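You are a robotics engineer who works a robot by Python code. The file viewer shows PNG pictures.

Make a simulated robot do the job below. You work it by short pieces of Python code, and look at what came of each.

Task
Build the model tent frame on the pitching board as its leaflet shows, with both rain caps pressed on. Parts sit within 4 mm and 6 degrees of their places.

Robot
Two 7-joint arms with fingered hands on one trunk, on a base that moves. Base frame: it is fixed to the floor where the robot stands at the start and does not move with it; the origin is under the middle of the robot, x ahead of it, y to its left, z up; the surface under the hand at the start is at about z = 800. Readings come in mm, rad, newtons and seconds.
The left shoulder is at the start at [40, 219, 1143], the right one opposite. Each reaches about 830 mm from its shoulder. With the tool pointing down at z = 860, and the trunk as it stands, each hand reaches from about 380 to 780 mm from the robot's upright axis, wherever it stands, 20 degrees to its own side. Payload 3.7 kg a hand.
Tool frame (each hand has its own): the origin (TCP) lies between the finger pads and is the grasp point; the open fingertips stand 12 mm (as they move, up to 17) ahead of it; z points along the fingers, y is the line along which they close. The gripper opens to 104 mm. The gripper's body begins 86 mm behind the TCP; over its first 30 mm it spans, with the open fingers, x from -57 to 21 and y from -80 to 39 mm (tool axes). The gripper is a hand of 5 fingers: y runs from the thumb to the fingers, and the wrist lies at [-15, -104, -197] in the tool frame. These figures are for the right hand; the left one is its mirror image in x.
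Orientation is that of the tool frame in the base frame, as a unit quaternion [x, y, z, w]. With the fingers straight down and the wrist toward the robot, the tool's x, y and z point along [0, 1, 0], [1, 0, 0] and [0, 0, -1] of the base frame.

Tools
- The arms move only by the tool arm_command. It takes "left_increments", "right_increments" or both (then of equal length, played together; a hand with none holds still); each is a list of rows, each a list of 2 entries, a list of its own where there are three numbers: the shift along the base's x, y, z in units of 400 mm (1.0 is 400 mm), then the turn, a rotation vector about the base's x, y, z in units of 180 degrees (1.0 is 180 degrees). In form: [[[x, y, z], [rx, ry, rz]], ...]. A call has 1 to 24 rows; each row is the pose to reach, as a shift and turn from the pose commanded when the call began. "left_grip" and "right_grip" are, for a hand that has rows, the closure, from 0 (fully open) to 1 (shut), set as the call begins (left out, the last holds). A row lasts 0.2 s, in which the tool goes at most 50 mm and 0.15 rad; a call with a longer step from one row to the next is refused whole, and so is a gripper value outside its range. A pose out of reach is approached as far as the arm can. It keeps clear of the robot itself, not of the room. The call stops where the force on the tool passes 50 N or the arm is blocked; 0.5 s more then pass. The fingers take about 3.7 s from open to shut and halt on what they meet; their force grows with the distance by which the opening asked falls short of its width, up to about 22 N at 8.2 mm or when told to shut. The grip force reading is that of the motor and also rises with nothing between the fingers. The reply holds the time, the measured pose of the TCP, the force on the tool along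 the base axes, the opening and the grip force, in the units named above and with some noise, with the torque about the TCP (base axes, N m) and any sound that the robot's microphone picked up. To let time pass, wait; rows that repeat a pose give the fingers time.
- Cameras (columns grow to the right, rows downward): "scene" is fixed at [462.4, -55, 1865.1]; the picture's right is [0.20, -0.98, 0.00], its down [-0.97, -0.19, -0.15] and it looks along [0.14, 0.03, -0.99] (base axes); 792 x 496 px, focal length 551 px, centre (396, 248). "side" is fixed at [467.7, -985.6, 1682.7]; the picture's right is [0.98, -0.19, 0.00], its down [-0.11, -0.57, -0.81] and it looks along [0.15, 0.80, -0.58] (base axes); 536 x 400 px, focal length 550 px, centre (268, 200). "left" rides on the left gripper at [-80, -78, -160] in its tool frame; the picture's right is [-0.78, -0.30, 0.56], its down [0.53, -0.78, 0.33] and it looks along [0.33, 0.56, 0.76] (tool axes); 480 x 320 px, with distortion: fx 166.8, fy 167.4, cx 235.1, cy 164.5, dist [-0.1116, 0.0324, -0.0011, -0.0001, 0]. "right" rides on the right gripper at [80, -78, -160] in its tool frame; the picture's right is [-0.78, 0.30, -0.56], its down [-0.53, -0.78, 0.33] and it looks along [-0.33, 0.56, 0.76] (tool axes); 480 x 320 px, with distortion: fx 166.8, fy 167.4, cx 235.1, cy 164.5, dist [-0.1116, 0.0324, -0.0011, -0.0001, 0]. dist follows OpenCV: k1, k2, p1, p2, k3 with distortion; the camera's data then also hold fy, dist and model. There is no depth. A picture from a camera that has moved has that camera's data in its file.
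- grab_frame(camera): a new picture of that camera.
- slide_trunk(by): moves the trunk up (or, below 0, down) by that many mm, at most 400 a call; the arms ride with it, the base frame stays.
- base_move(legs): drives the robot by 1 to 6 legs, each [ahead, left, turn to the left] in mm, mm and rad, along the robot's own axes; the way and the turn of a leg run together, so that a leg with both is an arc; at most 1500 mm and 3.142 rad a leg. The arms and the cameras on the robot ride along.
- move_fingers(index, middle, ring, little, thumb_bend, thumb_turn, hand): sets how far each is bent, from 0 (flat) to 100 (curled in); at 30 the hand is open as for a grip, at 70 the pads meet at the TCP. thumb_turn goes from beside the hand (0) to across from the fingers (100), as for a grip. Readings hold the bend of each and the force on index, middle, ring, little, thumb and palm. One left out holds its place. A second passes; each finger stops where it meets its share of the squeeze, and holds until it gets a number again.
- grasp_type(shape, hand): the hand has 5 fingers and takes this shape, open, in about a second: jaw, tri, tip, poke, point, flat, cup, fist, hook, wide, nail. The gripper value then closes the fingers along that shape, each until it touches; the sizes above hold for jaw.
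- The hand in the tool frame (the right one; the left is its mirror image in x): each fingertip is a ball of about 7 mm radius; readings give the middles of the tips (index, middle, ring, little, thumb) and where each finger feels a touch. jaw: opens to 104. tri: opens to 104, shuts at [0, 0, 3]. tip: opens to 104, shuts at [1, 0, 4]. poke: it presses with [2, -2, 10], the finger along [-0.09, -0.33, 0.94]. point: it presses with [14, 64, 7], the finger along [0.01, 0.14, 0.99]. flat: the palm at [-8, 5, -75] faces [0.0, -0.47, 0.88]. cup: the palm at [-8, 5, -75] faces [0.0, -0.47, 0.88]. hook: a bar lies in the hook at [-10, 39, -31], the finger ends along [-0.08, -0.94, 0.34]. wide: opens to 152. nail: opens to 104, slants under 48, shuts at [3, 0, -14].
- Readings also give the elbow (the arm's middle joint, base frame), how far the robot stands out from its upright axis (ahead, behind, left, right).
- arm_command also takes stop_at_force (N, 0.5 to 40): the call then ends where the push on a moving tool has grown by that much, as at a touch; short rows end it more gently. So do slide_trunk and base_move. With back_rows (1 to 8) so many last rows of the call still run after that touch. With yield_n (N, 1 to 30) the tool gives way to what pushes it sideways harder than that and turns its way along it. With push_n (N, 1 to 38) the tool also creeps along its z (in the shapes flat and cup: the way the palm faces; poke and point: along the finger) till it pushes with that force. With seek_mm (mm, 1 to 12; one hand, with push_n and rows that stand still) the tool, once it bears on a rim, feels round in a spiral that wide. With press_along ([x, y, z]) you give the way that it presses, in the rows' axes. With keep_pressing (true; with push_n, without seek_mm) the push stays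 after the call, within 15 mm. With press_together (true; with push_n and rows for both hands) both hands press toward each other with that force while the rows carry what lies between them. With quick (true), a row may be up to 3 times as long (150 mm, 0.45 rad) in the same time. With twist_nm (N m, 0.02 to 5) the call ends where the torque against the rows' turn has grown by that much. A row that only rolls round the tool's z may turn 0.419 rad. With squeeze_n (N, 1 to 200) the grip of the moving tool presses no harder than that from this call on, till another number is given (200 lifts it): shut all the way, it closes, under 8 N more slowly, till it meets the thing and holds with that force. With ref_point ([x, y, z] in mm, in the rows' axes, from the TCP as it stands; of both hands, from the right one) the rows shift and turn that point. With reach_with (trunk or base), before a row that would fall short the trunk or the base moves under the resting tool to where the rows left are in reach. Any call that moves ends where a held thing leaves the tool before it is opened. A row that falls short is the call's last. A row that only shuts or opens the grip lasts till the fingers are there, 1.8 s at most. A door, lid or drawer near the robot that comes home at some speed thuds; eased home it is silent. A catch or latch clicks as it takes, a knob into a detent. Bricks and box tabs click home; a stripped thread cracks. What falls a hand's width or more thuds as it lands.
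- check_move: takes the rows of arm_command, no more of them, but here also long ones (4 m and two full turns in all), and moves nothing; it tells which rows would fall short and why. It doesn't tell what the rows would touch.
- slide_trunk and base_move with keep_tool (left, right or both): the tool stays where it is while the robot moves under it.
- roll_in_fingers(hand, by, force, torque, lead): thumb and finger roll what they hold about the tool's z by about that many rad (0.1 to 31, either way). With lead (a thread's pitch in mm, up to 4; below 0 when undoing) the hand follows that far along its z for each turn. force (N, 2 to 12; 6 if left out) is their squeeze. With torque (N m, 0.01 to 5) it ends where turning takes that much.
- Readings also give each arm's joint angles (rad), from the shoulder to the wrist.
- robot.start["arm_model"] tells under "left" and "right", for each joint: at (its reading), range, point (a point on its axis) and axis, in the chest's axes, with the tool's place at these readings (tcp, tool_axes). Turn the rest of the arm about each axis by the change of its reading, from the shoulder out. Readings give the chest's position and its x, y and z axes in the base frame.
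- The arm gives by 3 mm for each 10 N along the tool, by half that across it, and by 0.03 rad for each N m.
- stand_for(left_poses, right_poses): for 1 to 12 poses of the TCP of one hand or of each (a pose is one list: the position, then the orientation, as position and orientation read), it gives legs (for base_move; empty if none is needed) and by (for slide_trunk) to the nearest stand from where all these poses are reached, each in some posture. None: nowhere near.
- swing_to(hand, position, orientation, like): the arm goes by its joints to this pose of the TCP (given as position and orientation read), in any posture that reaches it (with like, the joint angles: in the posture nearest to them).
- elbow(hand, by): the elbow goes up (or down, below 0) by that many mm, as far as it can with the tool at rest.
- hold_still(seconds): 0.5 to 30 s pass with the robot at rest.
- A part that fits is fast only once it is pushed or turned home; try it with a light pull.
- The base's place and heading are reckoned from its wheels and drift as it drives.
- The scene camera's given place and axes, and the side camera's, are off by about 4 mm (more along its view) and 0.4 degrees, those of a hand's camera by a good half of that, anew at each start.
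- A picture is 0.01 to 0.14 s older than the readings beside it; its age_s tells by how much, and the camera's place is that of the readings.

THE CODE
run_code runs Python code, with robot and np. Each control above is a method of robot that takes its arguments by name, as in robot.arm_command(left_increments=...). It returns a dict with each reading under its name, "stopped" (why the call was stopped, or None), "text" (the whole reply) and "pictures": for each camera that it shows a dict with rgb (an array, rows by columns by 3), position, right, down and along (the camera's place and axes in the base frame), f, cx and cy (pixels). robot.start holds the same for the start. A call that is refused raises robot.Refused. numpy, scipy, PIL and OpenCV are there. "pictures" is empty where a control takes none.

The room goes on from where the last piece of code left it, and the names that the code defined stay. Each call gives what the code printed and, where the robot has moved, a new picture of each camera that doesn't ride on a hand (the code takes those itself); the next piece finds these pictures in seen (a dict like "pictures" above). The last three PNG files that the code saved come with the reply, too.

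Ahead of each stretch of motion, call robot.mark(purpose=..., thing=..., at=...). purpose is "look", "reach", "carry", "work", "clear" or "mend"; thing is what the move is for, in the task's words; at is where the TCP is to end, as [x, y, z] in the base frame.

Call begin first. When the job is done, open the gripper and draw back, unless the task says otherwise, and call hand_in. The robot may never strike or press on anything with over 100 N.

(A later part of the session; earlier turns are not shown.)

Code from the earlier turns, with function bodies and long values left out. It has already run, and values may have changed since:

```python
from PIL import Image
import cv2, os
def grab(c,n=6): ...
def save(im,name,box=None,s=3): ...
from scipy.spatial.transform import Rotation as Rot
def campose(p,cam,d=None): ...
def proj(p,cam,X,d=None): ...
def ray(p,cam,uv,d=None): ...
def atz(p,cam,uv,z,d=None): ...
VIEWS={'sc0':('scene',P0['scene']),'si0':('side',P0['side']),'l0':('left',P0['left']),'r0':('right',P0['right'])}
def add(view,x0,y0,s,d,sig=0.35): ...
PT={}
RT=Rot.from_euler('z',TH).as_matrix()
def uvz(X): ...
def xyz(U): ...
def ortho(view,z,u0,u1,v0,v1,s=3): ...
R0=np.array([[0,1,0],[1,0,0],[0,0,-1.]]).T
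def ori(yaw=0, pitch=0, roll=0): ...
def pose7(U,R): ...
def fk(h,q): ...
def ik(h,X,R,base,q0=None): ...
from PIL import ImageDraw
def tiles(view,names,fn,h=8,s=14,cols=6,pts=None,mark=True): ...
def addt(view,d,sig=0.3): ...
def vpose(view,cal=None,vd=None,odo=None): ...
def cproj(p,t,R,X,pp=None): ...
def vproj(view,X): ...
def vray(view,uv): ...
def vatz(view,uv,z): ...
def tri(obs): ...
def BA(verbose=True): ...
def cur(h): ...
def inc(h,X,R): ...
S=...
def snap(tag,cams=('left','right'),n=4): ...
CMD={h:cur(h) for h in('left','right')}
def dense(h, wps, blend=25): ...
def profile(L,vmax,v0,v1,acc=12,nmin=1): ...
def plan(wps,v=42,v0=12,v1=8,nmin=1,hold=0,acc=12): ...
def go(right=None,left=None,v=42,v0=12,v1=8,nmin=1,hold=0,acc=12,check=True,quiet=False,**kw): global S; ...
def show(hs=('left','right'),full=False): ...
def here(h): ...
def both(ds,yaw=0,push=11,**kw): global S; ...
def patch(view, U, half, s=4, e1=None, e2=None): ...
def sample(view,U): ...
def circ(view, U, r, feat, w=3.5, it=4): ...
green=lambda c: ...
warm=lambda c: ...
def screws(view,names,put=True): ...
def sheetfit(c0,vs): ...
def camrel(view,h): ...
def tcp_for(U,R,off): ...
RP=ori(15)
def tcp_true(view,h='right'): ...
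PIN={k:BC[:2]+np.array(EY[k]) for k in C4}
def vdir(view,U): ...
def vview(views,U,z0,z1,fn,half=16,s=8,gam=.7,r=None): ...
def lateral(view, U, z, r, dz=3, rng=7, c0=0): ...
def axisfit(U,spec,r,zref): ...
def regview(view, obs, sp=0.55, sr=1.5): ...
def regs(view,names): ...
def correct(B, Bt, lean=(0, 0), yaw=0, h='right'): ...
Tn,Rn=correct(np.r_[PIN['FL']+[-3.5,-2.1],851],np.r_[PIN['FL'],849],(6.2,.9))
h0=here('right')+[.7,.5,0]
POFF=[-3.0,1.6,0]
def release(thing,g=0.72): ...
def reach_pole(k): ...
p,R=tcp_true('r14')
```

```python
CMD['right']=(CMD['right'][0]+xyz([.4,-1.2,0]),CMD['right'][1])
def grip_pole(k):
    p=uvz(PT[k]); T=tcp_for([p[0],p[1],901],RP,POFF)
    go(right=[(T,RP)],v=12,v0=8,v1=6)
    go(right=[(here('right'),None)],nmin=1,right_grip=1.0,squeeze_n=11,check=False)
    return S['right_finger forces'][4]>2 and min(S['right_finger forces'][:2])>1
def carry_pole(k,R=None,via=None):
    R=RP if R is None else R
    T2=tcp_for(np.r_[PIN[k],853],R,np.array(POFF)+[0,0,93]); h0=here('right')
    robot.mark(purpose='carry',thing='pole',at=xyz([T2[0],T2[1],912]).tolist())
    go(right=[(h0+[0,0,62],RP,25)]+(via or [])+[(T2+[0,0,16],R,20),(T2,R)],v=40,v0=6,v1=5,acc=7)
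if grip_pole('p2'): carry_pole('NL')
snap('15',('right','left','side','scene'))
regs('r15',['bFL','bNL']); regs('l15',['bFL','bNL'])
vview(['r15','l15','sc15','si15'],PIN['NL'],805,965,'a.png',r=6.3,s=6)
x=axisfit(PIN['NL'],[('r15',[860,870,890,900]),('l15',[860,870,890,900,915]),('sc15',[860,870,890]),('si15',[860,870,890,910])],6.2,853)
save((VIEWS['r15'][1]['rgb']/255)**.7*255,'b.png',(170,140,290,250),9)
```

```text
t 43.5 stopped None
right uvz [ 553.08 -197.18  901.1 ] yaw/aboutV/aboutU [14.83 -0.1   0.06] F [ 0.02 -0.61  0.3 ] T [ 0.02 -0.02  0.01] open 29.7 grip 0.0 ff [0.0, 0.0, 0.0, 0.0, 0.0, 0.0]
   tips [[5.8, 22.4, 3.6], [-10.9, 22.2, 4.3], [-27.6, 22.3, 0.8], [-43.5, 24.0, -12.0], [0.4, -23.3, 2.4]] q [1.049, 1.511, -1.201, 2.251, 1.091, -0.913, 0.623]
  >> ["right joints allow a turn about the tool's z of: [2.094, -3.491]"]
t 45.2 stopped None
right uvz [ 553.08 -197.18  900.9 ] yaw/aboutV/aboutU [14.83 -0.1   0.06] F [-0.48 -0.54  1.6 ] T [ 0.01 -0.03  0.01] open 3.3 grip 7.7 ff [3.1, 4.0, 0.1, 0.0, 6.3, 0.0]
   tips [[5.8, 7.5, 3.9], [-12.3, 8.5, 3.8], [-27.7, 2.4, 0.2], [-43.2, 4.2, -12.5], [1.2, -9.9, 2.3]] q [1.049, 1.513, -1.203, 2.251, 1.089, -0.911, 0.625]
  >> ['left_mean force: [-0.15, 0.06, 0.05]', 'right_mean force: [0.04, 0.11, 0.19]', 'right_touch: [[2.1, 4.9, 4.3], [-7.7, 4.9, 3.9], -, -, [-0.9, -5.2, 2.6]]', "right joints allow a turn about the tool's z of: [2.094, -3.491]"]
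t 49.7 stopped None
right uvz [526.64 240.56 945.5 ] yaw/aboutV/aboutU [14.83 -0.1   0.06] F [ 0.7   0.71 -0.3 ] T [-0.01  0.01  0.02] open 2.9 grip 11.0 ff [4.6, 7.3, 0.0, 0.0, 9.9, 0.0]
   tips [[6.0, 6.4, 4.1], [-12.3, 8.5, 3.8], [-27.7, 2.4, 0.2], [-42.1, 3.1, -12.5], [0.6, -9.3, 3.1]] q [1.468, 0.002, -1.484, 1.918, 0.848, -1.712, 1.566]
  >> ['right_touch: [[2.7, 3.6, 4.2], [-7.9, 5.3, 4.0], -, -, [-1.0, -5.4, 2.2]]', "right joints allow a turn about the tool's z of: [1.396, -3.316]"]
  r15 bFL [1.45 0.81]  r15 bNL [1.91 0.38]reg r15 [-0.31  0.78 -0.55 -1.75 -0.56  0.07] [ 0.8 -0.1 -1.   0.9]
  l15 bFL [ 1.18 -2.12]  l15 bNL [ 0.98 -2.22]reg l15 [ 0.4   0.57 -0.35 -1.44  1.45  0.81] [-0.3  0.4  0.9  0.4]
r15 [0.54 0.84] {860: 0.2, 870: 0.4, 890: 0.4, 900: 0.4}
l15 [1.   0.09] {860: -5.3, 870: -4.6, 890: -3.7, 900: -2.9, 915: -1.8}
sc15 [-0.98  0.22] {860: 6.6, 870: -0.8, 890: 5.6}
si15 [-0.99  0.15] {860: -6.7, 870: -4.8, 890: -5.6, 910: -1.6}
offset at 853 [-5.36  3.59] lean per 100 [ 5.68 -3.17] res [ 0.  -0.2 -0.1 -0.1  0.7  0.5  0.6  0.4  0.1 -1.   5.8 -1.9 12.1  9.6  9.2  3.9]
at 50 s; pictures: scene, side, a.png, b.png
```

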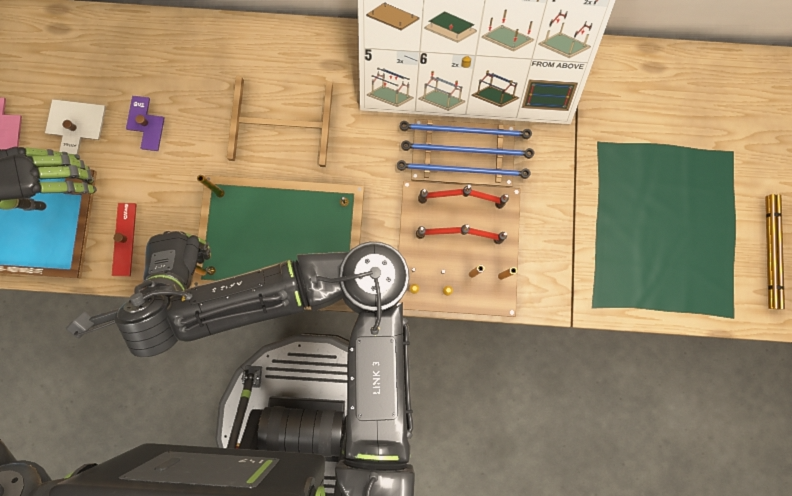

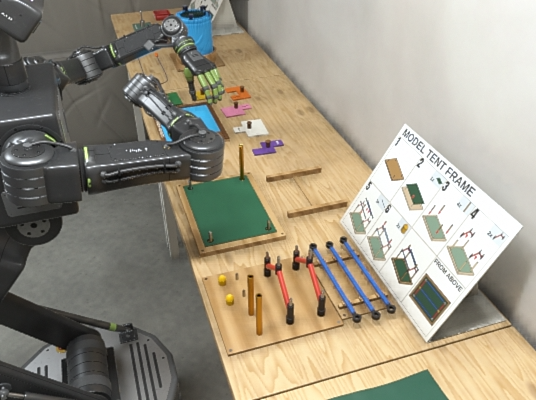

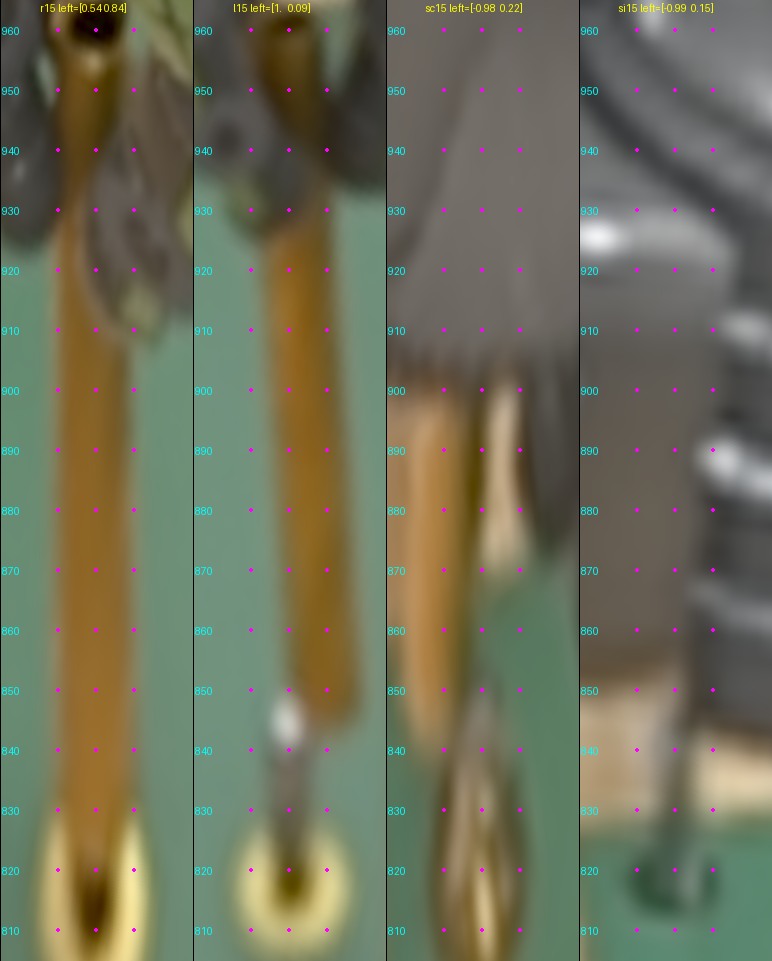

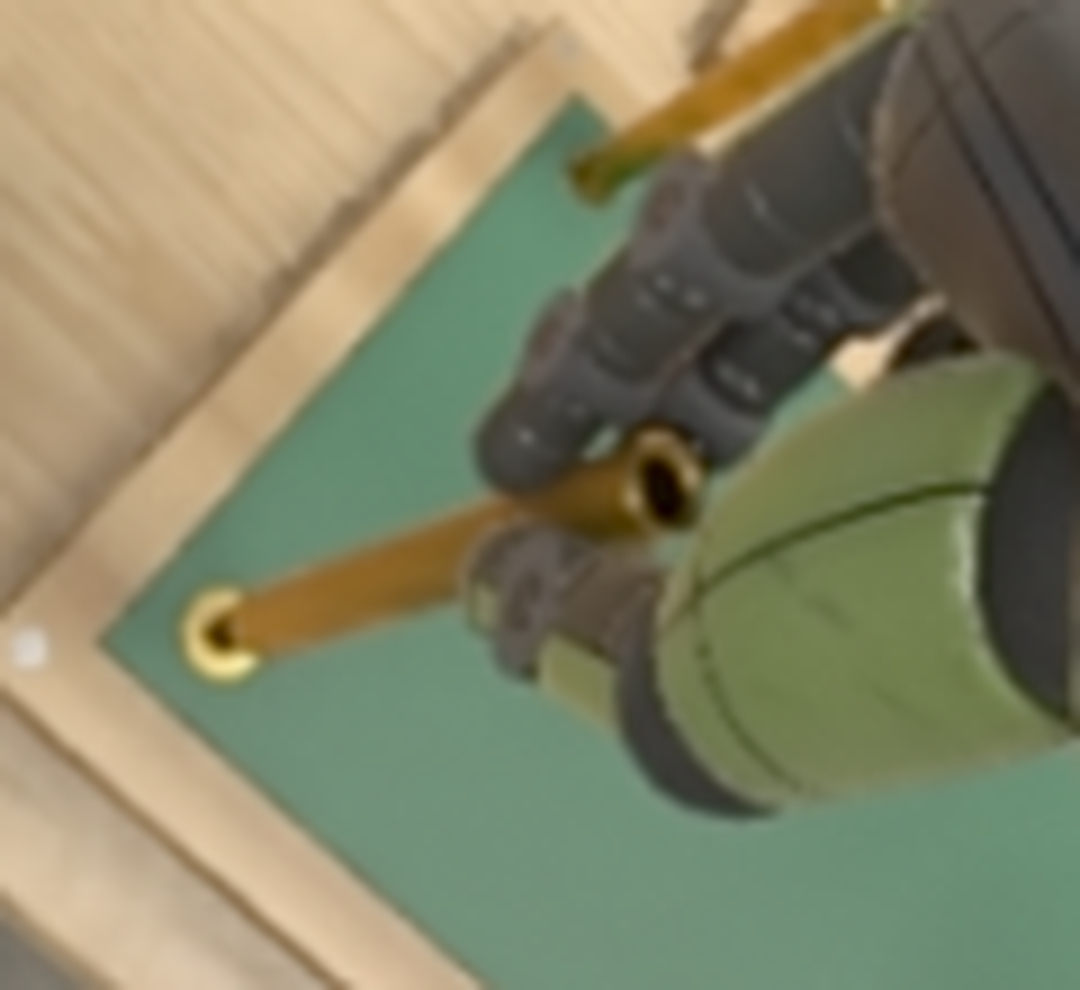

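```python
TAG=[15]
def look(rs=(),ls=('bFL','bNL')):
    TAG[0]+=1; t=str(TAG[0]); snap(t,('right','left','side','scene')); regs('r'+t,rs); regs('l'+t,ls); return t
def spec(t,d): return [(k+t,v) for k,v in d.items()]
def seat_pole(k,x,sp,rs):
    Tn,Rn=correct(np.r_[PIN[k]+x[:2],853],np.r_[PIN[k],849],x[2:])
    go(right=[(Tn,Rn)],v=9,v0=7,v1=5)
    t=look(rs); y=axisfit(PIN[k],spec(t,sp),6.2,849)
    vview([c+t for c in('r','l','sc','si')],PIN[k],805,935,'a.png',r=6.3,s=5)
    if np.linalg.norm(y[:2])>2.5: return
    h0=here('right')-np.r_[y[:2],0]*.8
    go(right=[(h0+[0,0,-3],None,2),(h0+[0,0,-34],None)],v=4,v0=3,v1=2,acc=1,stop_at_force=4)
    t=look(rs); vview([c+t for c in('r','l','sc','si')],PIN[k],805,935,'b.png',r=6.3,s=5)
sp=dict(r=[860,870,890,900],l=[860,870,890,900,915])
x=axisfit(PIN['NL'],spec('15',sp),6.2,853)
seat_pole('NL',x,sp,['bFL','bNL'])
```

```text
r15 [0.54 0.84] {860: 0.2, 870: 0.4, 890: 0.4, 900: 0.4}
l15 [1.   0.09] {860: -5.3, 870: -4.6, 890: -3.7, 900: -2.9, 915: -1.8}
offset at 853 [-6.15  4.16] lean per 100 [ 6.48 -3.57] res [ 0.1 -0.1 -0.   0.   0.  -0.1  0.2  0.1 -0.1]
t 50.8 stopped None
right uvz [524.16 240.09 942.9 ] yaw/aboutV/aboutU [15.   -2.99 -2.83] F [ 0.09 -0.11 -0.8 ] T [-0.03 -0.02 -0.05] open 2.9 grip 11.1 ff [4.6, 7.2, 0.0, 0.0, 10.0, 0.1]
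   tips [[6.0, 6.4, 4.1], [-12.3, 8.5, 3.8], [-27.7, 2.4, 0.2], [-42.1, 3.1, -12.5], [0.6, -9.3, 3.1]] q [1.482, -0.024, -1.524, 1.932, 0.805, -1.749, 1.587]
  >> ['right_touch: [[3.1, 3.8, 4.2], [-8.6, 5.8, 3.6], -, -, [-0.4, -5.2, 4.1]]', "right joints allow a turn about the tool's z of: [1.222, -3.316]"]
  r16 bFL [ 3.56 -0.37]  r16 bNL [ 2.28 -0.63]reg r16 [-0.98  0.61 -0.31 -1.83 -2.21  0.12] [-0.1  0.5 -0.8  0.3]
  l16 bFL [ 1.05 -2.47]  l16 bNL [ 0.96 -2.12]reg l16 [ 0.36  0.58 -0.39 -1.69  1.37  0.58] [-0.4  0.8  1.   0.1]
r16 [0.52 0.85] {860: -1.2, 870: -1.1, 890: -1.1, 900: -1.3}
l16 [1.   0.09] {860: -2.3, 870: -2.3, 890: -1.9, 900: -1.9, 915: -1.8}
offset at 849 [-2.43  0.18] lean per 100 [ 1.02 -0.83] res [ 0.1 -0.  -0.1  0.1  0.   0.1 -0.1 -0.   0.1]
t 53.2 stopped None
right uvz [526.19 240.22 910.9 ] yaw/aboutV/aboutU [15.   -2.99 -2.83] F [-0.35 -0.36  2.1 ] T [-0.04  0.04 -0.01] open 3.4 grip 11.2 ff [4.4, 7.2, 0.0, 0.0, 10.4, 0.1]
   tips [[5.1, 5.9, 2.5], [-11.7, 6.3, 4.3], [-27.7, 2.4, 0.2], [-42.1, 3.1, -12.5], [0.6, -10.2, 1.5]] q [1.435, -0.017, -1.599, 1.915, 0.74, -1.693, 1.609]
  >> ['right_touch: [[1.8, 2.6, 2.7], [-8.3, 4.8, 3.3], -, -, [-1.4, -5.3, 2.7]]', "right joints allow a turn about the tool's z of: [1.222, -3.316]"]
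  r17 bFL [-1.04  0.59]  r17 bNL [-0.09  0.8 ]reg r17 [ 0.41  0.22 -0.17 -0.01  0.85 -0.41] [ 0.3 -0.6  0.2  0.6]
  l17 bFL [ 0.97 -2.01]  l17 bNL [ 0.93 -2.  ]reg l17 [ 0.35  0.52 -0.36 -1.37  1.29  0.69] [-0.4  0.4  0.9  0.3]
at 53 s; pictures: scene, side, a.png, b.png
```

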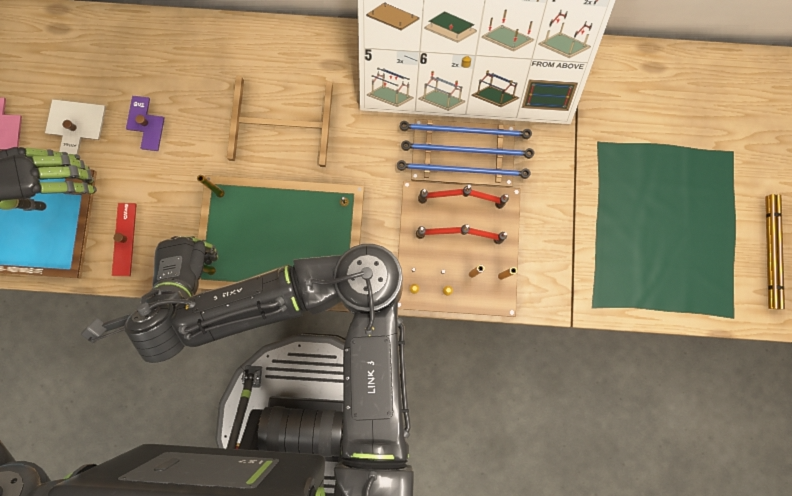

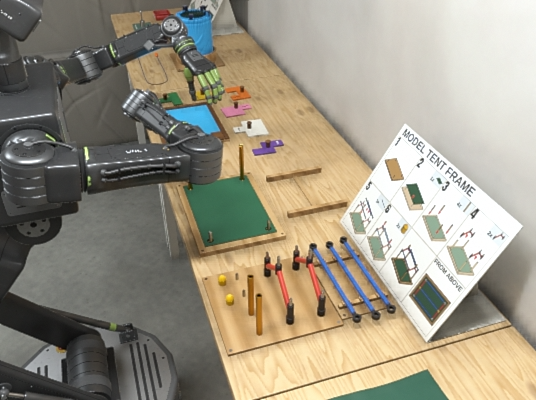

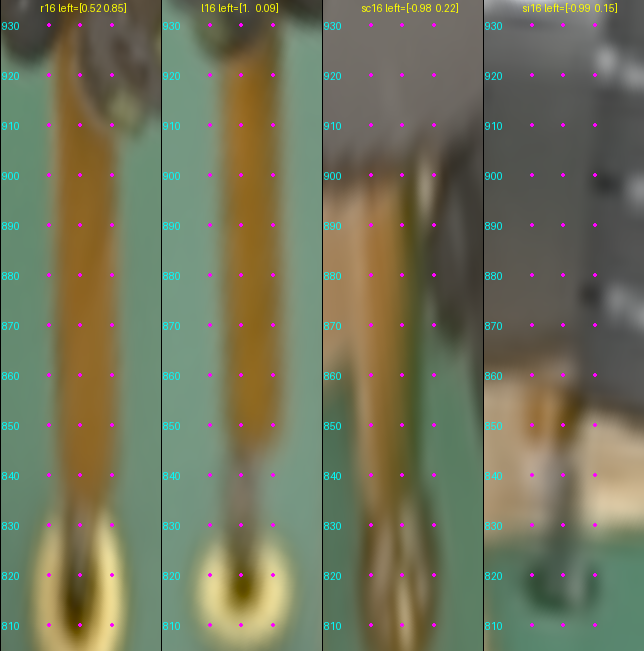

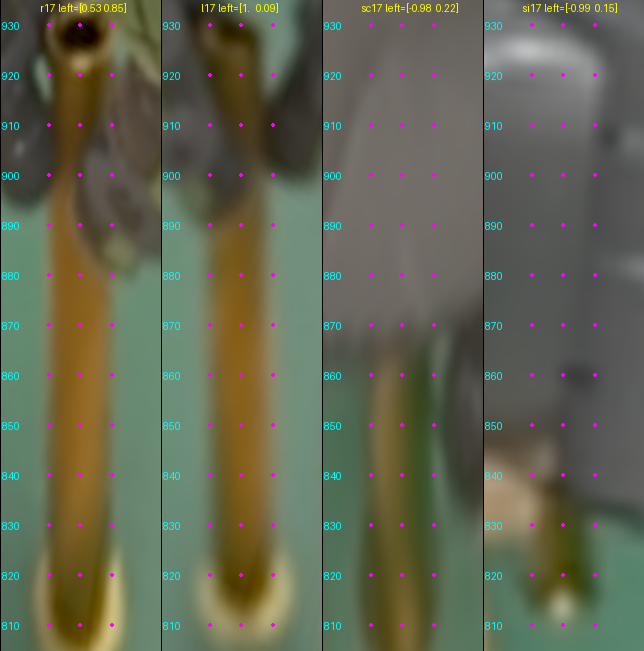

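```python
def reach_pole(k):
    p=uvz(PT[k]); T=tcp_for([p[0],p[1],901],RP,POFF); h0=here('right')
    robot.mark(purpose='reach',thing='pole',at=xyz(T).tolist())
    go(right=[([h0[0],h0[1],968],None,25),([T[0],T[1],956],RP,24),(T,RP)],v=45,v0=10,v1=5,acc=9)
    go(right=[(here('right'),None)],nmin=1,right_grip=1.0,squeeze_n=11,check=False)
    return S['right_finger forces'][4]>2 and min(S['right_finger forces'][:2])>1
def carry_pole(k,via=None):
    R=ori(15,3); T2=tcp_for(np.r_[PIN[k],946],R,POFF); h0=here('right')
    robot.mark(purpose='carry',thing='pole',at=xyz([T2[0],T2[1],912]).tolist())
    go(right=[(h0+[0,0,62],RP,25)]+(via or [])+[(T2+[0,0,16],R,20),(T2,R)],v=40,v0=6,v1=5,acc=7)
release('pole')
if reach_pole('p3'): carry_pole('FR',[([566,-125,963],ori(15,1.5),50)])
t=look(['bFR','tFL','kNL'])
vview([c+t for c in('r','l','sc','si')],PIN['FR'],805,965,'a.png',r=6.3,s=6)
sp=dict(r=[860,870,890,900],l=[860,870,890,900,915],si=[860,870,890,910])
x=axisfit(PIN['FR'],spec(t,sp),6.2,853)
save((VIEWS['r'+t][1]['rgb']/255)**.7*255,'b.png',(170,140,290,250),7)
```

```text
>> ['left_mean force: [0.0, 0.39, -0.12]', 'right_mean force: [-0.13, 0.04, 1.45]', "right joints allow a turn about the tool's z of: [1.222, -3.316]"]
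t 59.1 stopped None
right uvz [ 550.96 -253.9   901.4 ] yaw/aboutV/aboutU [14.67  0.19 -0.13] F [ 0.59 -0.08 -0.3 ] T [ 0.    0.   -0.02] open 30.3 grip 0.1 ff [0.0, 0.1, 0.1, 0.0, 0.0, 0.0]
   tips [[5.7, 22.0, 4.3], [-11.1, 22.2, 4.4], [-28.2, 22.1, -0.3], [-43.0, 23.2, -12.2], [0.0, -22.4, 2.8]] q [1.288, 1.627, -1.454, 2.142, 1.269, -0.808, 0.372]
  >> ["right joints allow a turn about the tool's z of: [2.443, -3.316]"]
t 61.0 stopped None
right uvz [ 551.06 -253.91  901.4 ] yaw/aboutV/aboutU [14.67  0.19 -0.13] F [0.31 0.06 1.1 ] T [-0.03  0.   -0.03] open 3.6 grip 10.9 ff [6.2, 6.2, 0.0, 0.0, 8.5, 0.1]
   tips [[6.6, 5.6, 3.2], [-10.5, 7.8, 4.8], [-28.5, 2.3, -0.1], [-42.8, 3.9, -11.4], [0.6, -10.8, 1.8]] q [1.288, 1.627, -1.454, 2.142, 1.269, -0.808, 0.372]
  >> ['left_mean force: [0.07, 0.08, -0.01]', 'right_mean force: [0.17, 0.02, 0.35]', 'right_touch: [[1.9, 3.8, 4.3], [-6.7, 4.6, 4.0], -, -, [-1.0, -4.9, 1.8]]', "right joints allow a turn about the tool's z of: [2.443, -3.316]"]
t 65.0 stopped None
right uvz [673.86  -1.23 943.9 ] yaw/aboutV/aboutU [14.67 -3.05 -0.02] F [ 0.61 -0.69  0.8 ] T [ 0.03  0.03 -0.03] open 3.1 grip 11.0 ff [5.9, 6.1, 0.0, 0.1, 8.6, 0.0]
   tips [[6.6, 5.6, 3.2], [-10.5, 7.8, 4.8], [-28.5, 2.3, -0.1], [-42.8, 3.9, -11.4], [-0.1, -11.8, 2.5]] q [1.463, 0.754, -1.452, 1.93, 0.937, -1.225, 1.002]
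  >> ['right_touch: [[2.5, 4.2, 3.7], [-6.9, 5.8, 4.7], -, -, [-1.6, -4.8, 3.1]]', "right joints allow a turn about the tool's z of: [2.443, -3.316]"]
  r18 bFR [-0.3  -0.26]  r18 tFL [-0.66 -0.49]  r18 kNL [0.52 1.09]reg r18 [ 0.03 -0.17 -0.04  0.12  0.31  0.18] [-0.3 -0.5 -0.4 -1.6  0.9  2.9]
  l18 bFL [1.43 0.07]  l18 bNL [1.23 0.09]reg l18 [ 0.4  -0.16 -0.19  0.48  1.49 -0.16] [ 0.3 -0.1  0.3 -0.2]
r18 [0.49 0.87] {860: 2.7, 870: 2.0, 890: 1.1, 900: 0.7}
l18 [0.95 0.32] {860: 2.5, 870: 0.9, 890: -0.1, 900: 0.4, 915: -0.8}
si18 [-0.95  0.32] {860: -0.3, 870: 0.2, 890: 0.2, 910: 0.4}
offset at 853 [1.26 2.8 ] lean per 100 [-3.14 -4.46] res [-0.   0.1 -0.1 -0.2 -0.7  0.4  0.5 -0.4  0.2  0.1 -0.2  0.   0.2]
at 65 s; pictures: scene, side, a.png, b.png
```

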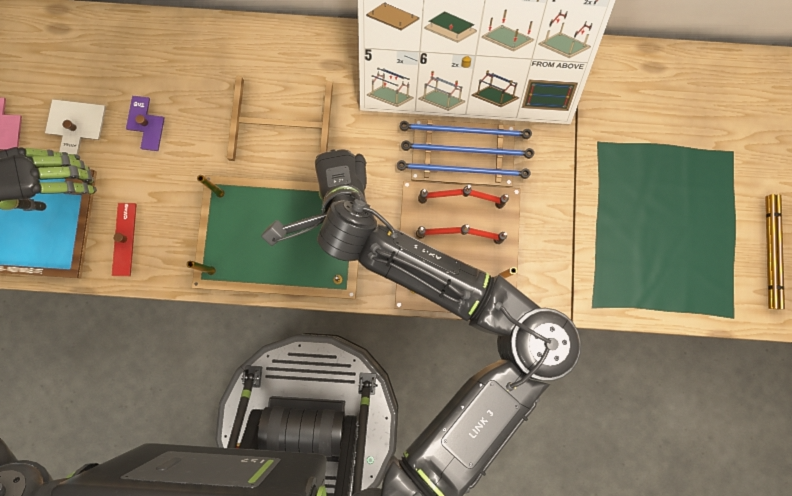

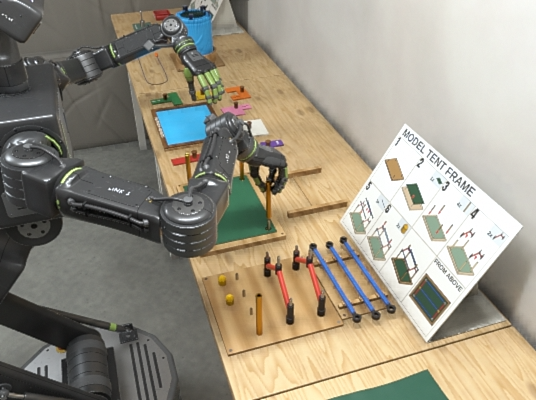

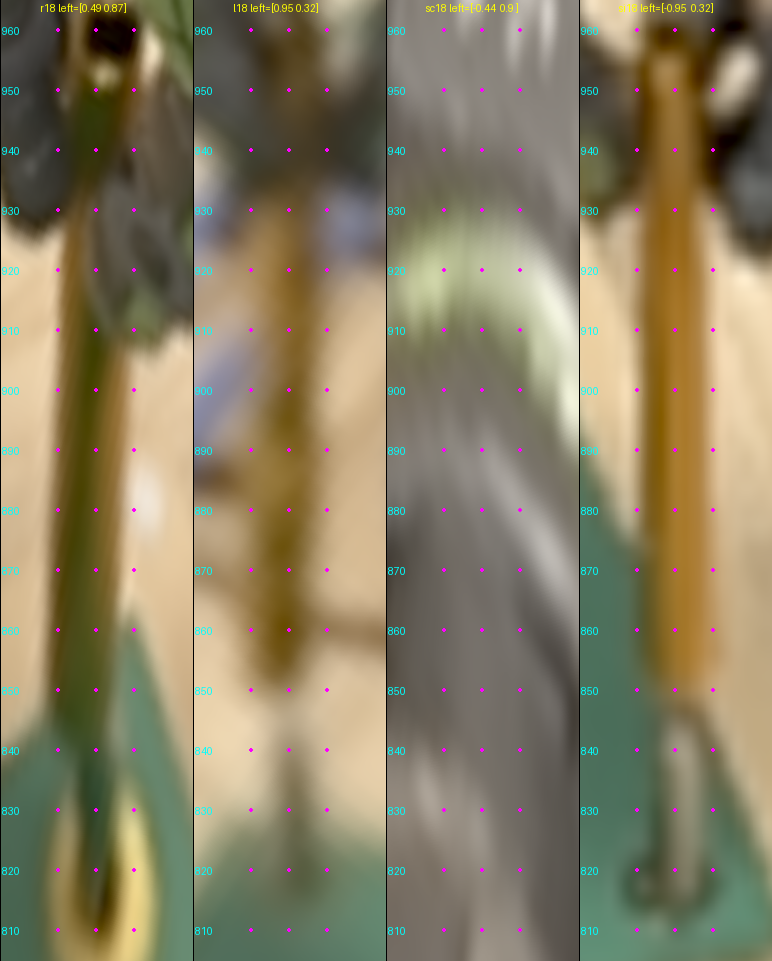

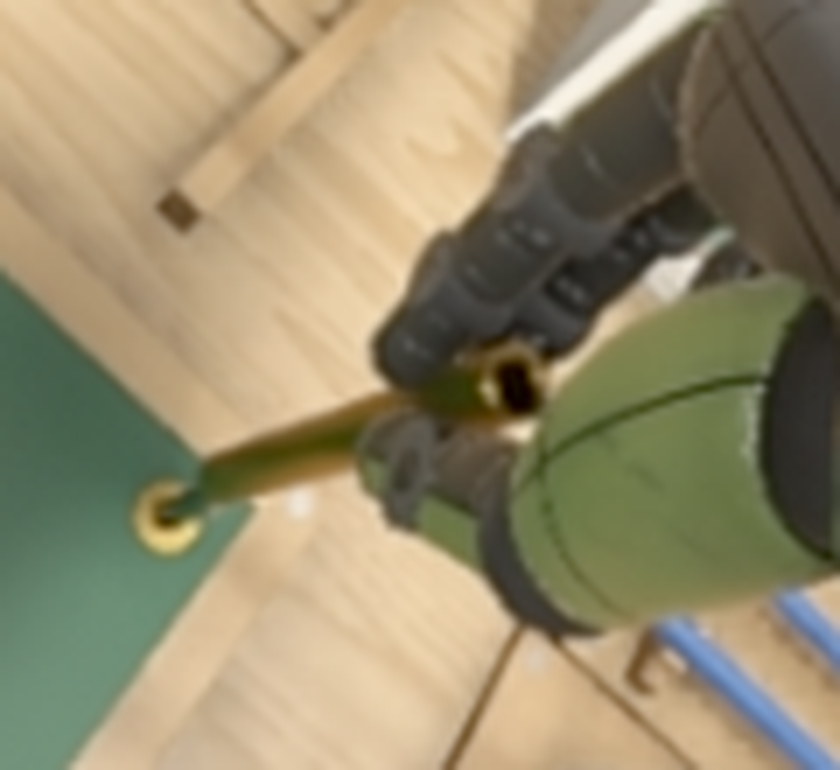

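```python
seat_pole('FR',x,sp,['bFR','tFL'])
```

```text
t 65.8 stopped None
right uvz [676.41   0.54 942.3 ] yaw/aboutV/aboutU [14.68 -0.9  -1.75] F [ 0.15 -0.42 -0.3 ] T [-0.01  0.    0.01] open 3.6 grip 11.1 ff [4.6, 7.0, 0.1, 0.0, 8.9, 0.1]
   tips [[5.5, 6.4, 3.3], [-10.6, 9.8, 4.4], [-28.5, 2.3, -0.1], [-42.8, 3.9, -11.4], [-1.3, -9.4, 2.3]] q [1.48, 0.719, -1.463, 1.892, 0.967, -1.265, 0.974]
  >> ['right_touch: [[1.8, 3.3, 3.9], [-8.5, 5.1, 3.8], -, -, [-1.6, -4.6, 3.5]]', "right joints allow a turn about the tool's z of: [2.618, -3.316]"]
  r19 bFR [ 1.03 -0.59]  r19 tFL [3.15 0.69]reg r19 [-0.45  0.34 -0.31 -1.72 -0.88  0.85] [-0.3 -1.5 -0.2  4.6]
  l19 bFL [1.31 0.35]  l19 bNL [1.17 0.26]reg l19 [ 0.37 -0.22 -0.17  0.67  1.36 -0.17] [ 0.3 -0.2  0.3 -0.1]
r19 [0.56 0.83] {860: 1.1, 870: 1.1, 890: 1.3, 900: 1.3}
l19 [0.95 0.32] {860: -1.0, 870: -1.9, 890: -2.4, 900: -0.5, 915: -0.8}
si19 [-0.95  0.32] {860: 2.8, 870: 2.0, 890: 0.4, 910: 0.4}
offset at 849 [-2.31  3.12] lean per 100 [ 2.99 -3.78] res [ 0.  -0.1 -0.6 -0.7  0.   1.1  1.9  0.1  0.7 -0.1  0.3  1.1  0.3]
at 66 s; pictures: scene, side, a.png
```

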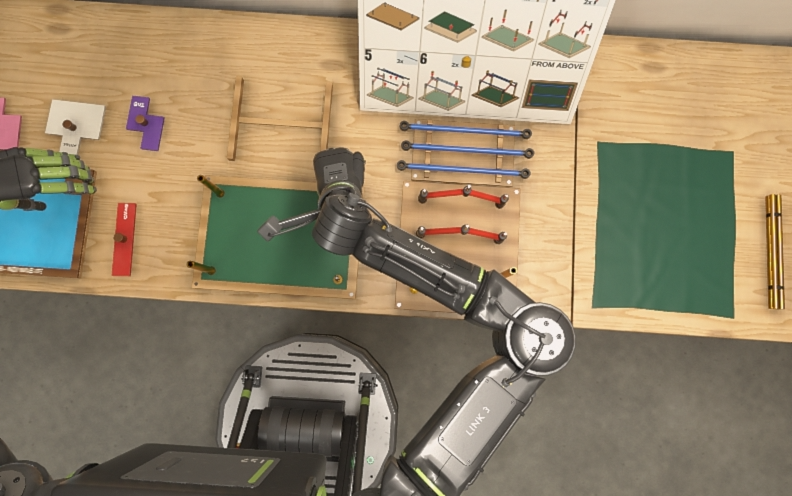

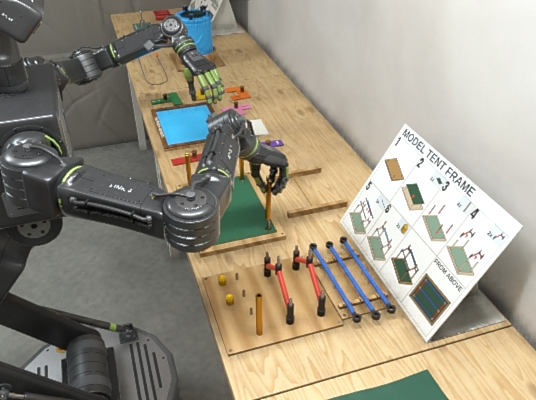

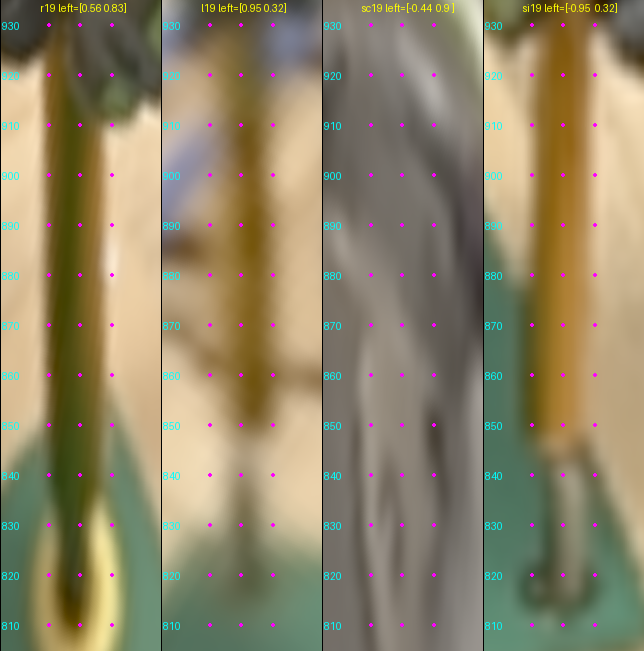

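```python
def insert_pole(k,y,lean=(0,0),z=849):
    Tn,Rn=correct(np.r_[PIN[k]+y,z],np.r_[PIN[k],847],lean)
    go(right=[(Tn,Rn,1),(Tn+[0,0,-31.5],Rn)],v=4,v0=3,v1=2,acc=1,stop_at_force=4)
insert_pole('FR',np.array([-2.3,1.8]),(2,-1.3))
t=look(['bFR']); vview([c+t for c in('r','l','sc','si')],PIN['FR'],805,935,'b.png',r=6.3,s=5)
```

```text
t 68.4 stopped None
right uvz [677.66   0.78 909.7 ] yaw/aboutV/aboutU [14.87 -1.59 -2.79] F [-0.61 -0.02  2.2 ] T [ 0.04  0.05 -0.01] open 2.3 grip 11.0 ff [5.1, 6.2, 0.0, 0.0, 9.0, 0.0]
   tips [[5.9, 5.3, 4.1], [-12.0, 7.3, 3.8], [-28.5, 2.3, -0.1], [-42.8, 3.9, -11.4], [1.1, -10.3, 3.6]] q [1.415, 0.714, -1.491, 1.894, 0.866, -1.229, 1.004]
  >> ['right_touch: [[2.3, 2.5, 4.3], [-8.2, 5.1, 4.3], -, -, [-1.6, -4.3, 3.2]]', "right joints allow a turn about the tool's z of: [2.443, -3.316]"]
  l20 bFL [1.16 0.26]  l20 bNL [1.05 0.21]reg l20 [ 0.33 -0.18 -0.16  0.56  1.21 -0.15] [ 0.2 -0.2  0.3 -0.1]
at 68 s; pictures: scene, side, b.png
```

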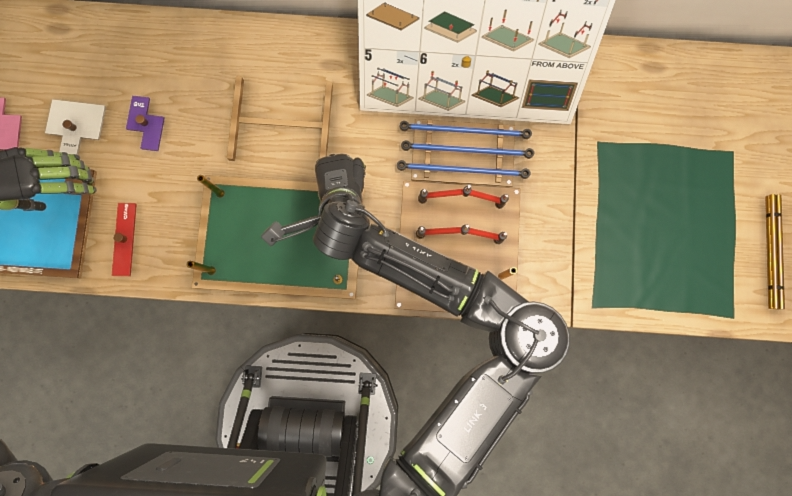

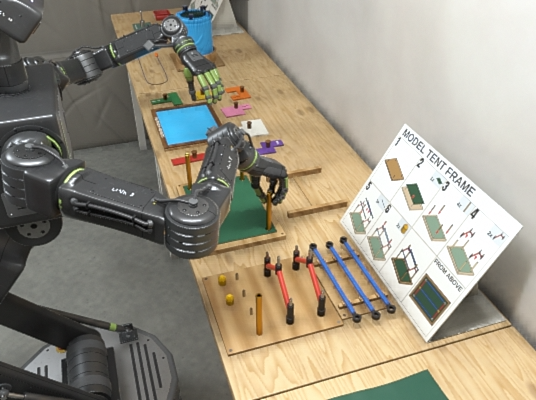

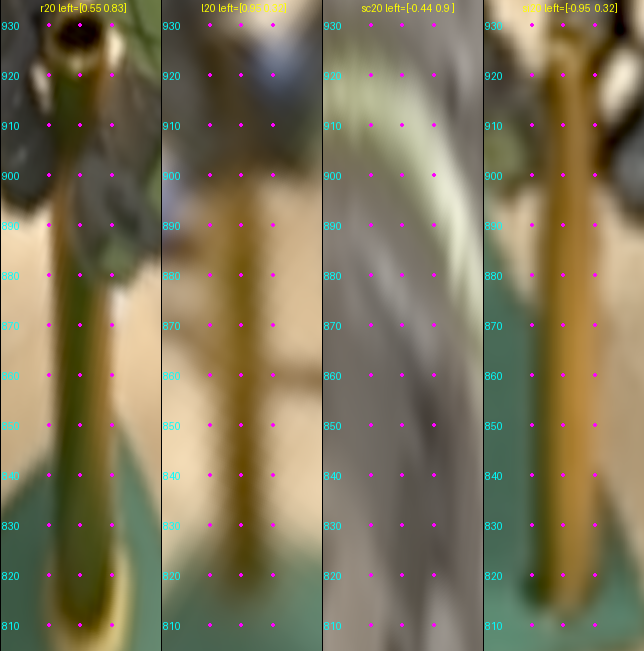

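```python
def carry_pole(k,via=None):
    R=ori(15,2.3,-1.8); T2=tcp_for(np.r_[PIN[k],946],R,POFF); h0=here('right')
    robot.mark(purpose='carry',thing='pole',at=xyz([T2[0],T2[1],912]).tolist())
    go(right=[(h0+[0,0,58],RP,25)]+(via or [])+[(T2+[0,0,14],R,20),(T2,R)],v=40,v0=6,v1=5,acc=7)
print(Rot.from_matrix(RT.T@ori(15,2.3,-1.8)@R0.T).as_euler('ZYX',degrees=True))
release('pole')
if reach_pole('p4'): carry_pole('NR')
t=look(['bNR','tNL'])
vview([c+t for c in('r','l','sc','si')],PIN['NR'],805,965,'a.png',r=6.3,s=6)
sp=dict(r=[860,870,890,900],l=[860,870,890,900,915],si=[860,870,890,910])
x=axisfit(PIN['NR'],spec(t,sp),6.2,853)
save((VIEWS['r'+t][1]['rgb']/255)**.7*255,'b.png',(170,140,290,250),7)
```

```text
[15.  -2.3 -1.8]
  >> ['left_mean force: [0.06, 0.27, 0.01]', 'right_mean force: [0.05, 0.07, 1.26]', "right joints allow a turn about the tool's z of: [2.443, -3.316]"]
t 73.4 stopped None
right uvz [ 552.64 -310.11  902.5 ] yaw/aboutV/aboutU [14.83 -0.16 -0.03] F [-1.7   0.13 -0.6 ] T [ 0.01 -0.02  0.03] open 28.5 grip 0.1 ff [0.0, 0.1, 0.0, 0.0, 0.0, 0.1]
   tips [[7.8, 21.9, 4.0], [-11.2, 21.9, 4.1], [-28.3, 22.2, -0.2], [-43.4, 23.7, -11.7], [0.6, -23.5, 3.3]] q [1.314, 1.695, -1.478, 2.005, 1.477, -0.763, 0.089]
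  >> ["right joints allow a turn about the tool's z of: [2.618, -3.142]"]
t 75.1 stopped None
right uvz [ 552.64 -310.11  902.4 ] yaw/aboutV/aboutU [14.83 -0.16 -0.03] F [ 0.65 -0.39  1.2 ] T [-0.01 -0.01  0.  ] open 3.4 grip 8.1 ff [3.7, 4.1, 0.0, 0.0, 6.1, 0.1]
   tips [[6.1, 9.0, 4.1], [-11.8, 9.1, 3.6], [-27.3, 2.8, 0.3], [-42.5, 4.7, -12.2], [1.2, -9.4, 2.9]] q [1.312, 1.695, -1.478, 2.005, 1.475, -0.761, 0.089]
  >> ['left_mean force: [-0.13, 0.1, 0.12]', 'right_mean force: [0.08, 0.08, -0.05]', 'right_touch: [[2.7, 6.0, 3.9], [-8.0, 6.4, 4.4], -, -, [-0.8, -4.4, 2.8]]', "right joints allow a turn about the tool's z of: [2.618, -3.142]"]
t 79.1 stopped None
right uvz [525.23   0.14 945.1 ] yaw/aboutV/aboutU [15.02 -2.1  -1.91] F [ 0.3  -0.04 -0.1 ] T [-0.05  0.06  0.03] open 3.4 grip 7.8 ff [4.4, 6.3, 0.0, 0.1, 7.0, 0.1]
   tips [[6.3, 7.7, 3.9], [-10.6, 8.9, 4.1], [-27.3, 2.8, 0.3], [-42.5, 4.7, -12.2], [0.0, -9.5, 3.0]] q [1.466, 0.857, -1.464, 2.478, 0.878, -1.52, 1.344]
  >> ['right_touch: [[1.6, 6.3, 4.0], [-6.5, 6.9, 3.4], -, -, [-2.1, -5.7, 2.4]]', "right joints allow a turn about the tool's z of: [1.571, -4.363]"]
  r21 bNR [-0.71 -1.68]  r21 tNL [-0.18 -2.79]reg r21 [-0.61 -0.7   0.37  1.87 -1.14  1.44] [ 0.6 -0.5 -1.7 -0.3]
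  l21 bFL [1.35 0.49]  l21 bNL [0.97 0.27]reg l21 [ 0.36 -0.22 -0.08  0.74  1.24 -0.12] [ 0.5 -0.4  0.1 -0. ]
r21 [0.52 0.85] {860: 0.4, 870: 0.6, 890: 0.5, 900: 0.1}
l21 [1.   0.05] {860: -1.5, 870: -1.2, 890: -0.9, 900: -1.7, 915: -1.9}
si21 [-0.98  0.19] {860: 0.2, 870: -0.2, 890: -0.8, 910: 1.1}
offset at 853 [-0.1   0.69] lean per 100 [-2.25  0.32] res [ 0.1 -0.2 -0.3  0.   1.3  0.8 -0.   0.6  0.5  0.2  0.9  1.8  0.4]
at 79 s; pictures: scene, side, a.png, b.png
```

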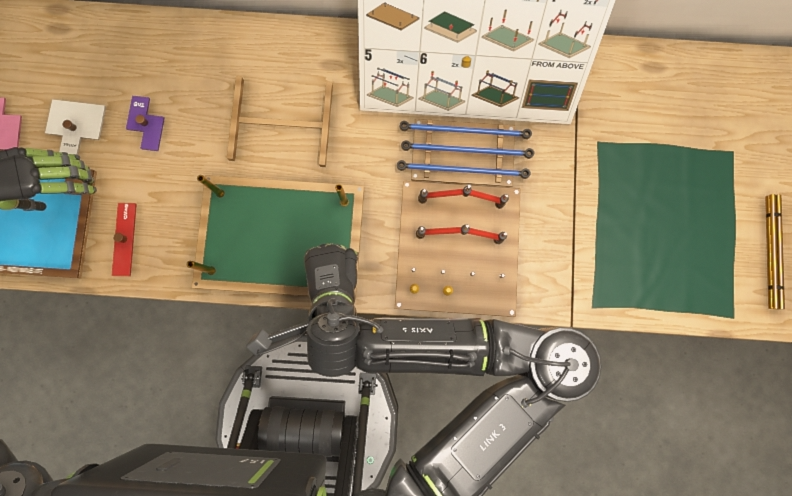

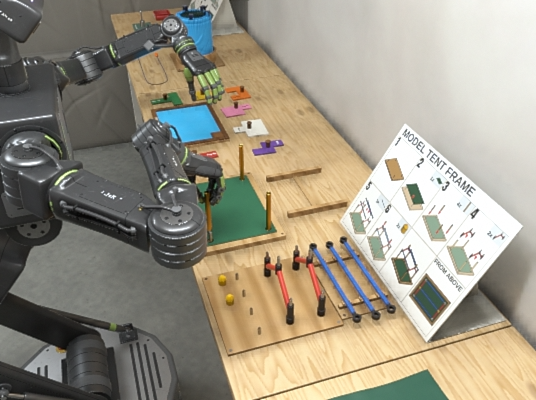

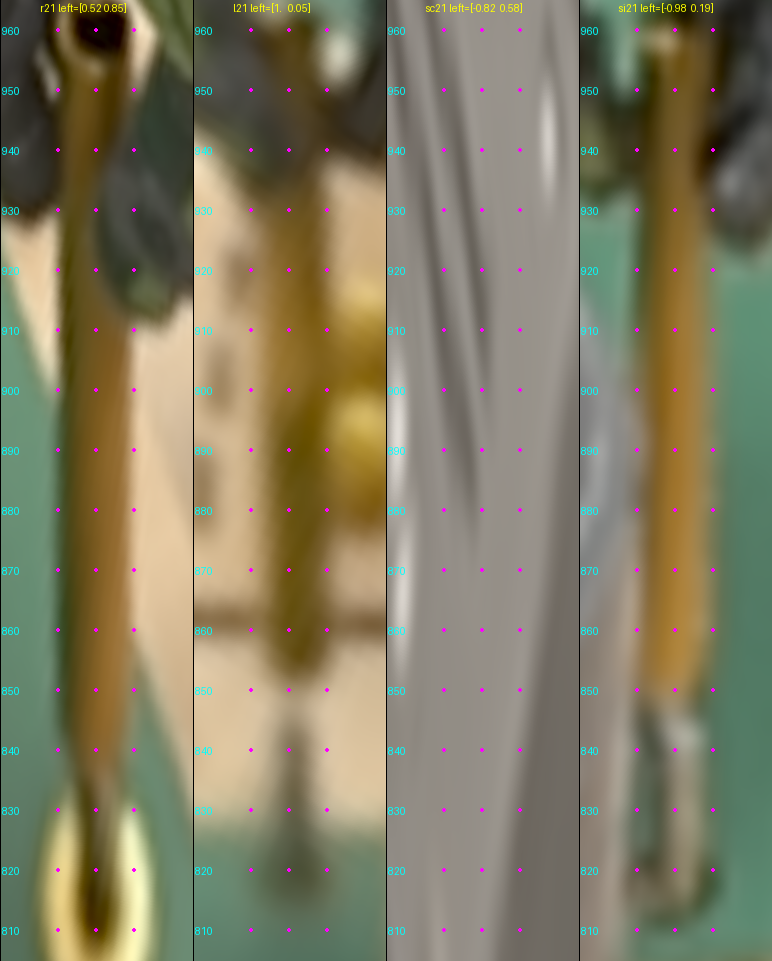

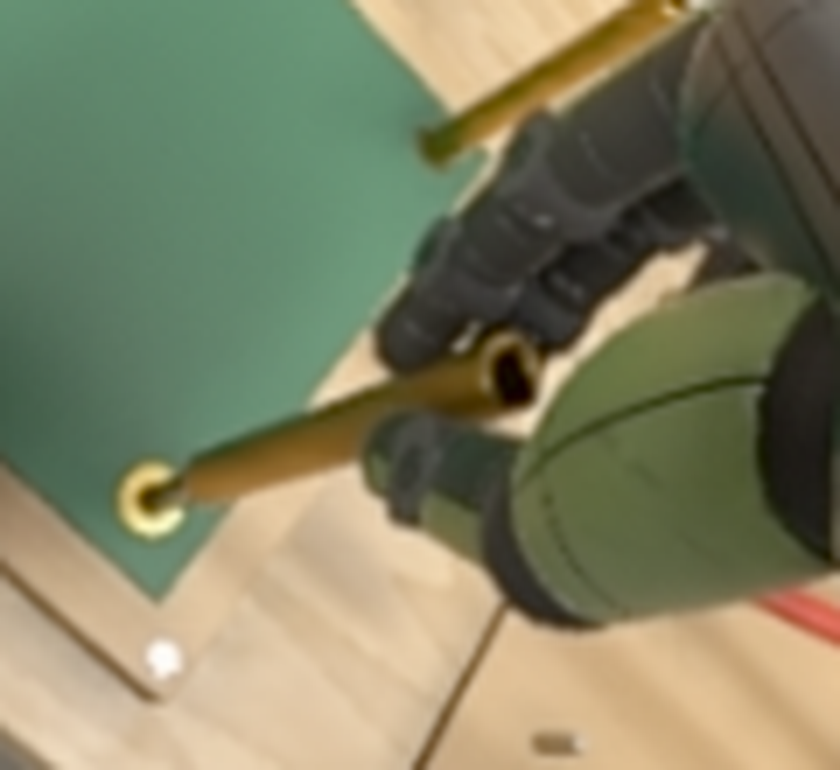

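```python
insert_pole('NR',np.array([-.5,.8]),(0,0),z=852)
t=look(['bNR','tNL']); vview([c+t for c in('r','l','si')],PIN['NR'],805,935,'b.png',r=6.3,s=4)
G={k:uvz(PT[k]) for k in PT if k[0]=='g'}
vview([('r14',G['g1L']),('l0',G['g1L']),('si'+t,G['g1L']),('si'+t,G['g1R']),('si'+t,G['g1M']),('l0',G['g1M']),('l0',G['g2M'])],None,800,940,'a.png',half=14,s=7,gam=.5,r=7)
def gplane(views,U,e,z0,z1,fn,half=95,s=5,gam=.55):
    ims=[]
    for v in views:
        a=np.arange(half*s,-half*s-1,-1)/s; z=np.arange(z1*s,z0*s-1,-1)/s
        X=np.r_[U[:2],0]+z[:,None,None]*np.array([0,0,1.])+a[None,:,None]*np.array(e)
        o=vproj(v,xyz(X.reshape(-1,3)))-0.5
        im=cv2.remap(VIEWS[v][1]['rgb'].astype(np.float32),o[:,0].reshape(X.shape[:2]).astype(np.float32),o[:,1].reshape(X.shape[:2]).astype(np.float32),cv2.INTER_CUBIC)
        I=Image.fromarray(((im/255).clip(0,1)**gam*255).astype(np.uint8)); dr=ImageDraw.Draw(I)
        for zz in range(int(np.ceil(z0/10)*10),int(z1),10):
            y=(z1-zz)*s; dr.text((2,y-5),str(zz),fill=(0,255,255))
            for aa in [-(half-20),0,half-20]: x=(half+aa)*s; dr.ellipse((x-1.5,y-1.5,x+1.5,y+1.5),fill=(255,0,255))
        dr.text((40,2),v,fill=(255,255,0)); ims.append(np.array(I))
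    Image.fromarray(np.vstack(ims)).save(fn)
gplane(['l0','r0'],G['g1M'],[0,1,0],800,935,'c.png')
```

```text
t 81.8 stopped None
right uvz [526.52  -1.55 911.  ] yaw/aboutV/aboutU [15.02 -2.1  -1.91] F [0.42 0.85 2.3 ] T [-0.03 -0.01  0.  ] open 3.4 grip 9.9 ff [4.8, 6.0, 0.1, 0.0, 7.1, 0.0]
   tips [[5.7, 8.9, 4.0], [-10.9, 8.3, 4.2], [-27.3, 2.8, 0.3], [-42.5, 4.7, -12.2], [0.0, -9.5, 3.0]] q [1.374, 0.862, -1.525, 2.463, 0.737, -1.477, 1.349]
  >> ['right_touch: [[1.9, 6.4, 3.8], [-6.8, 5.4, 4.0], -, -, [-0.9, -5.4, 2.5]]', "right joints allow a turn about the tool's z of: [1.396, -4.363]"]
  r22 bNR [ 0.86 -0.73]  r22 tNL [ 0.87 -1.23]reg r22 [-0.61  0.12 -0.04 -0.21 -1.18  0.61] [-0.1  0.3 -0.5 -0.1]
  l22 bFL [1.23 0.52]  l22 bNL [1.24 0.17]reg l22 [ 0.38 -0.22 -0.21  0.77  1.38 -0.03] [ 0.1 -0.4  0.4 -0. ]
at 82 s; pictures: scene, side, b.png, a.png, c.png
```

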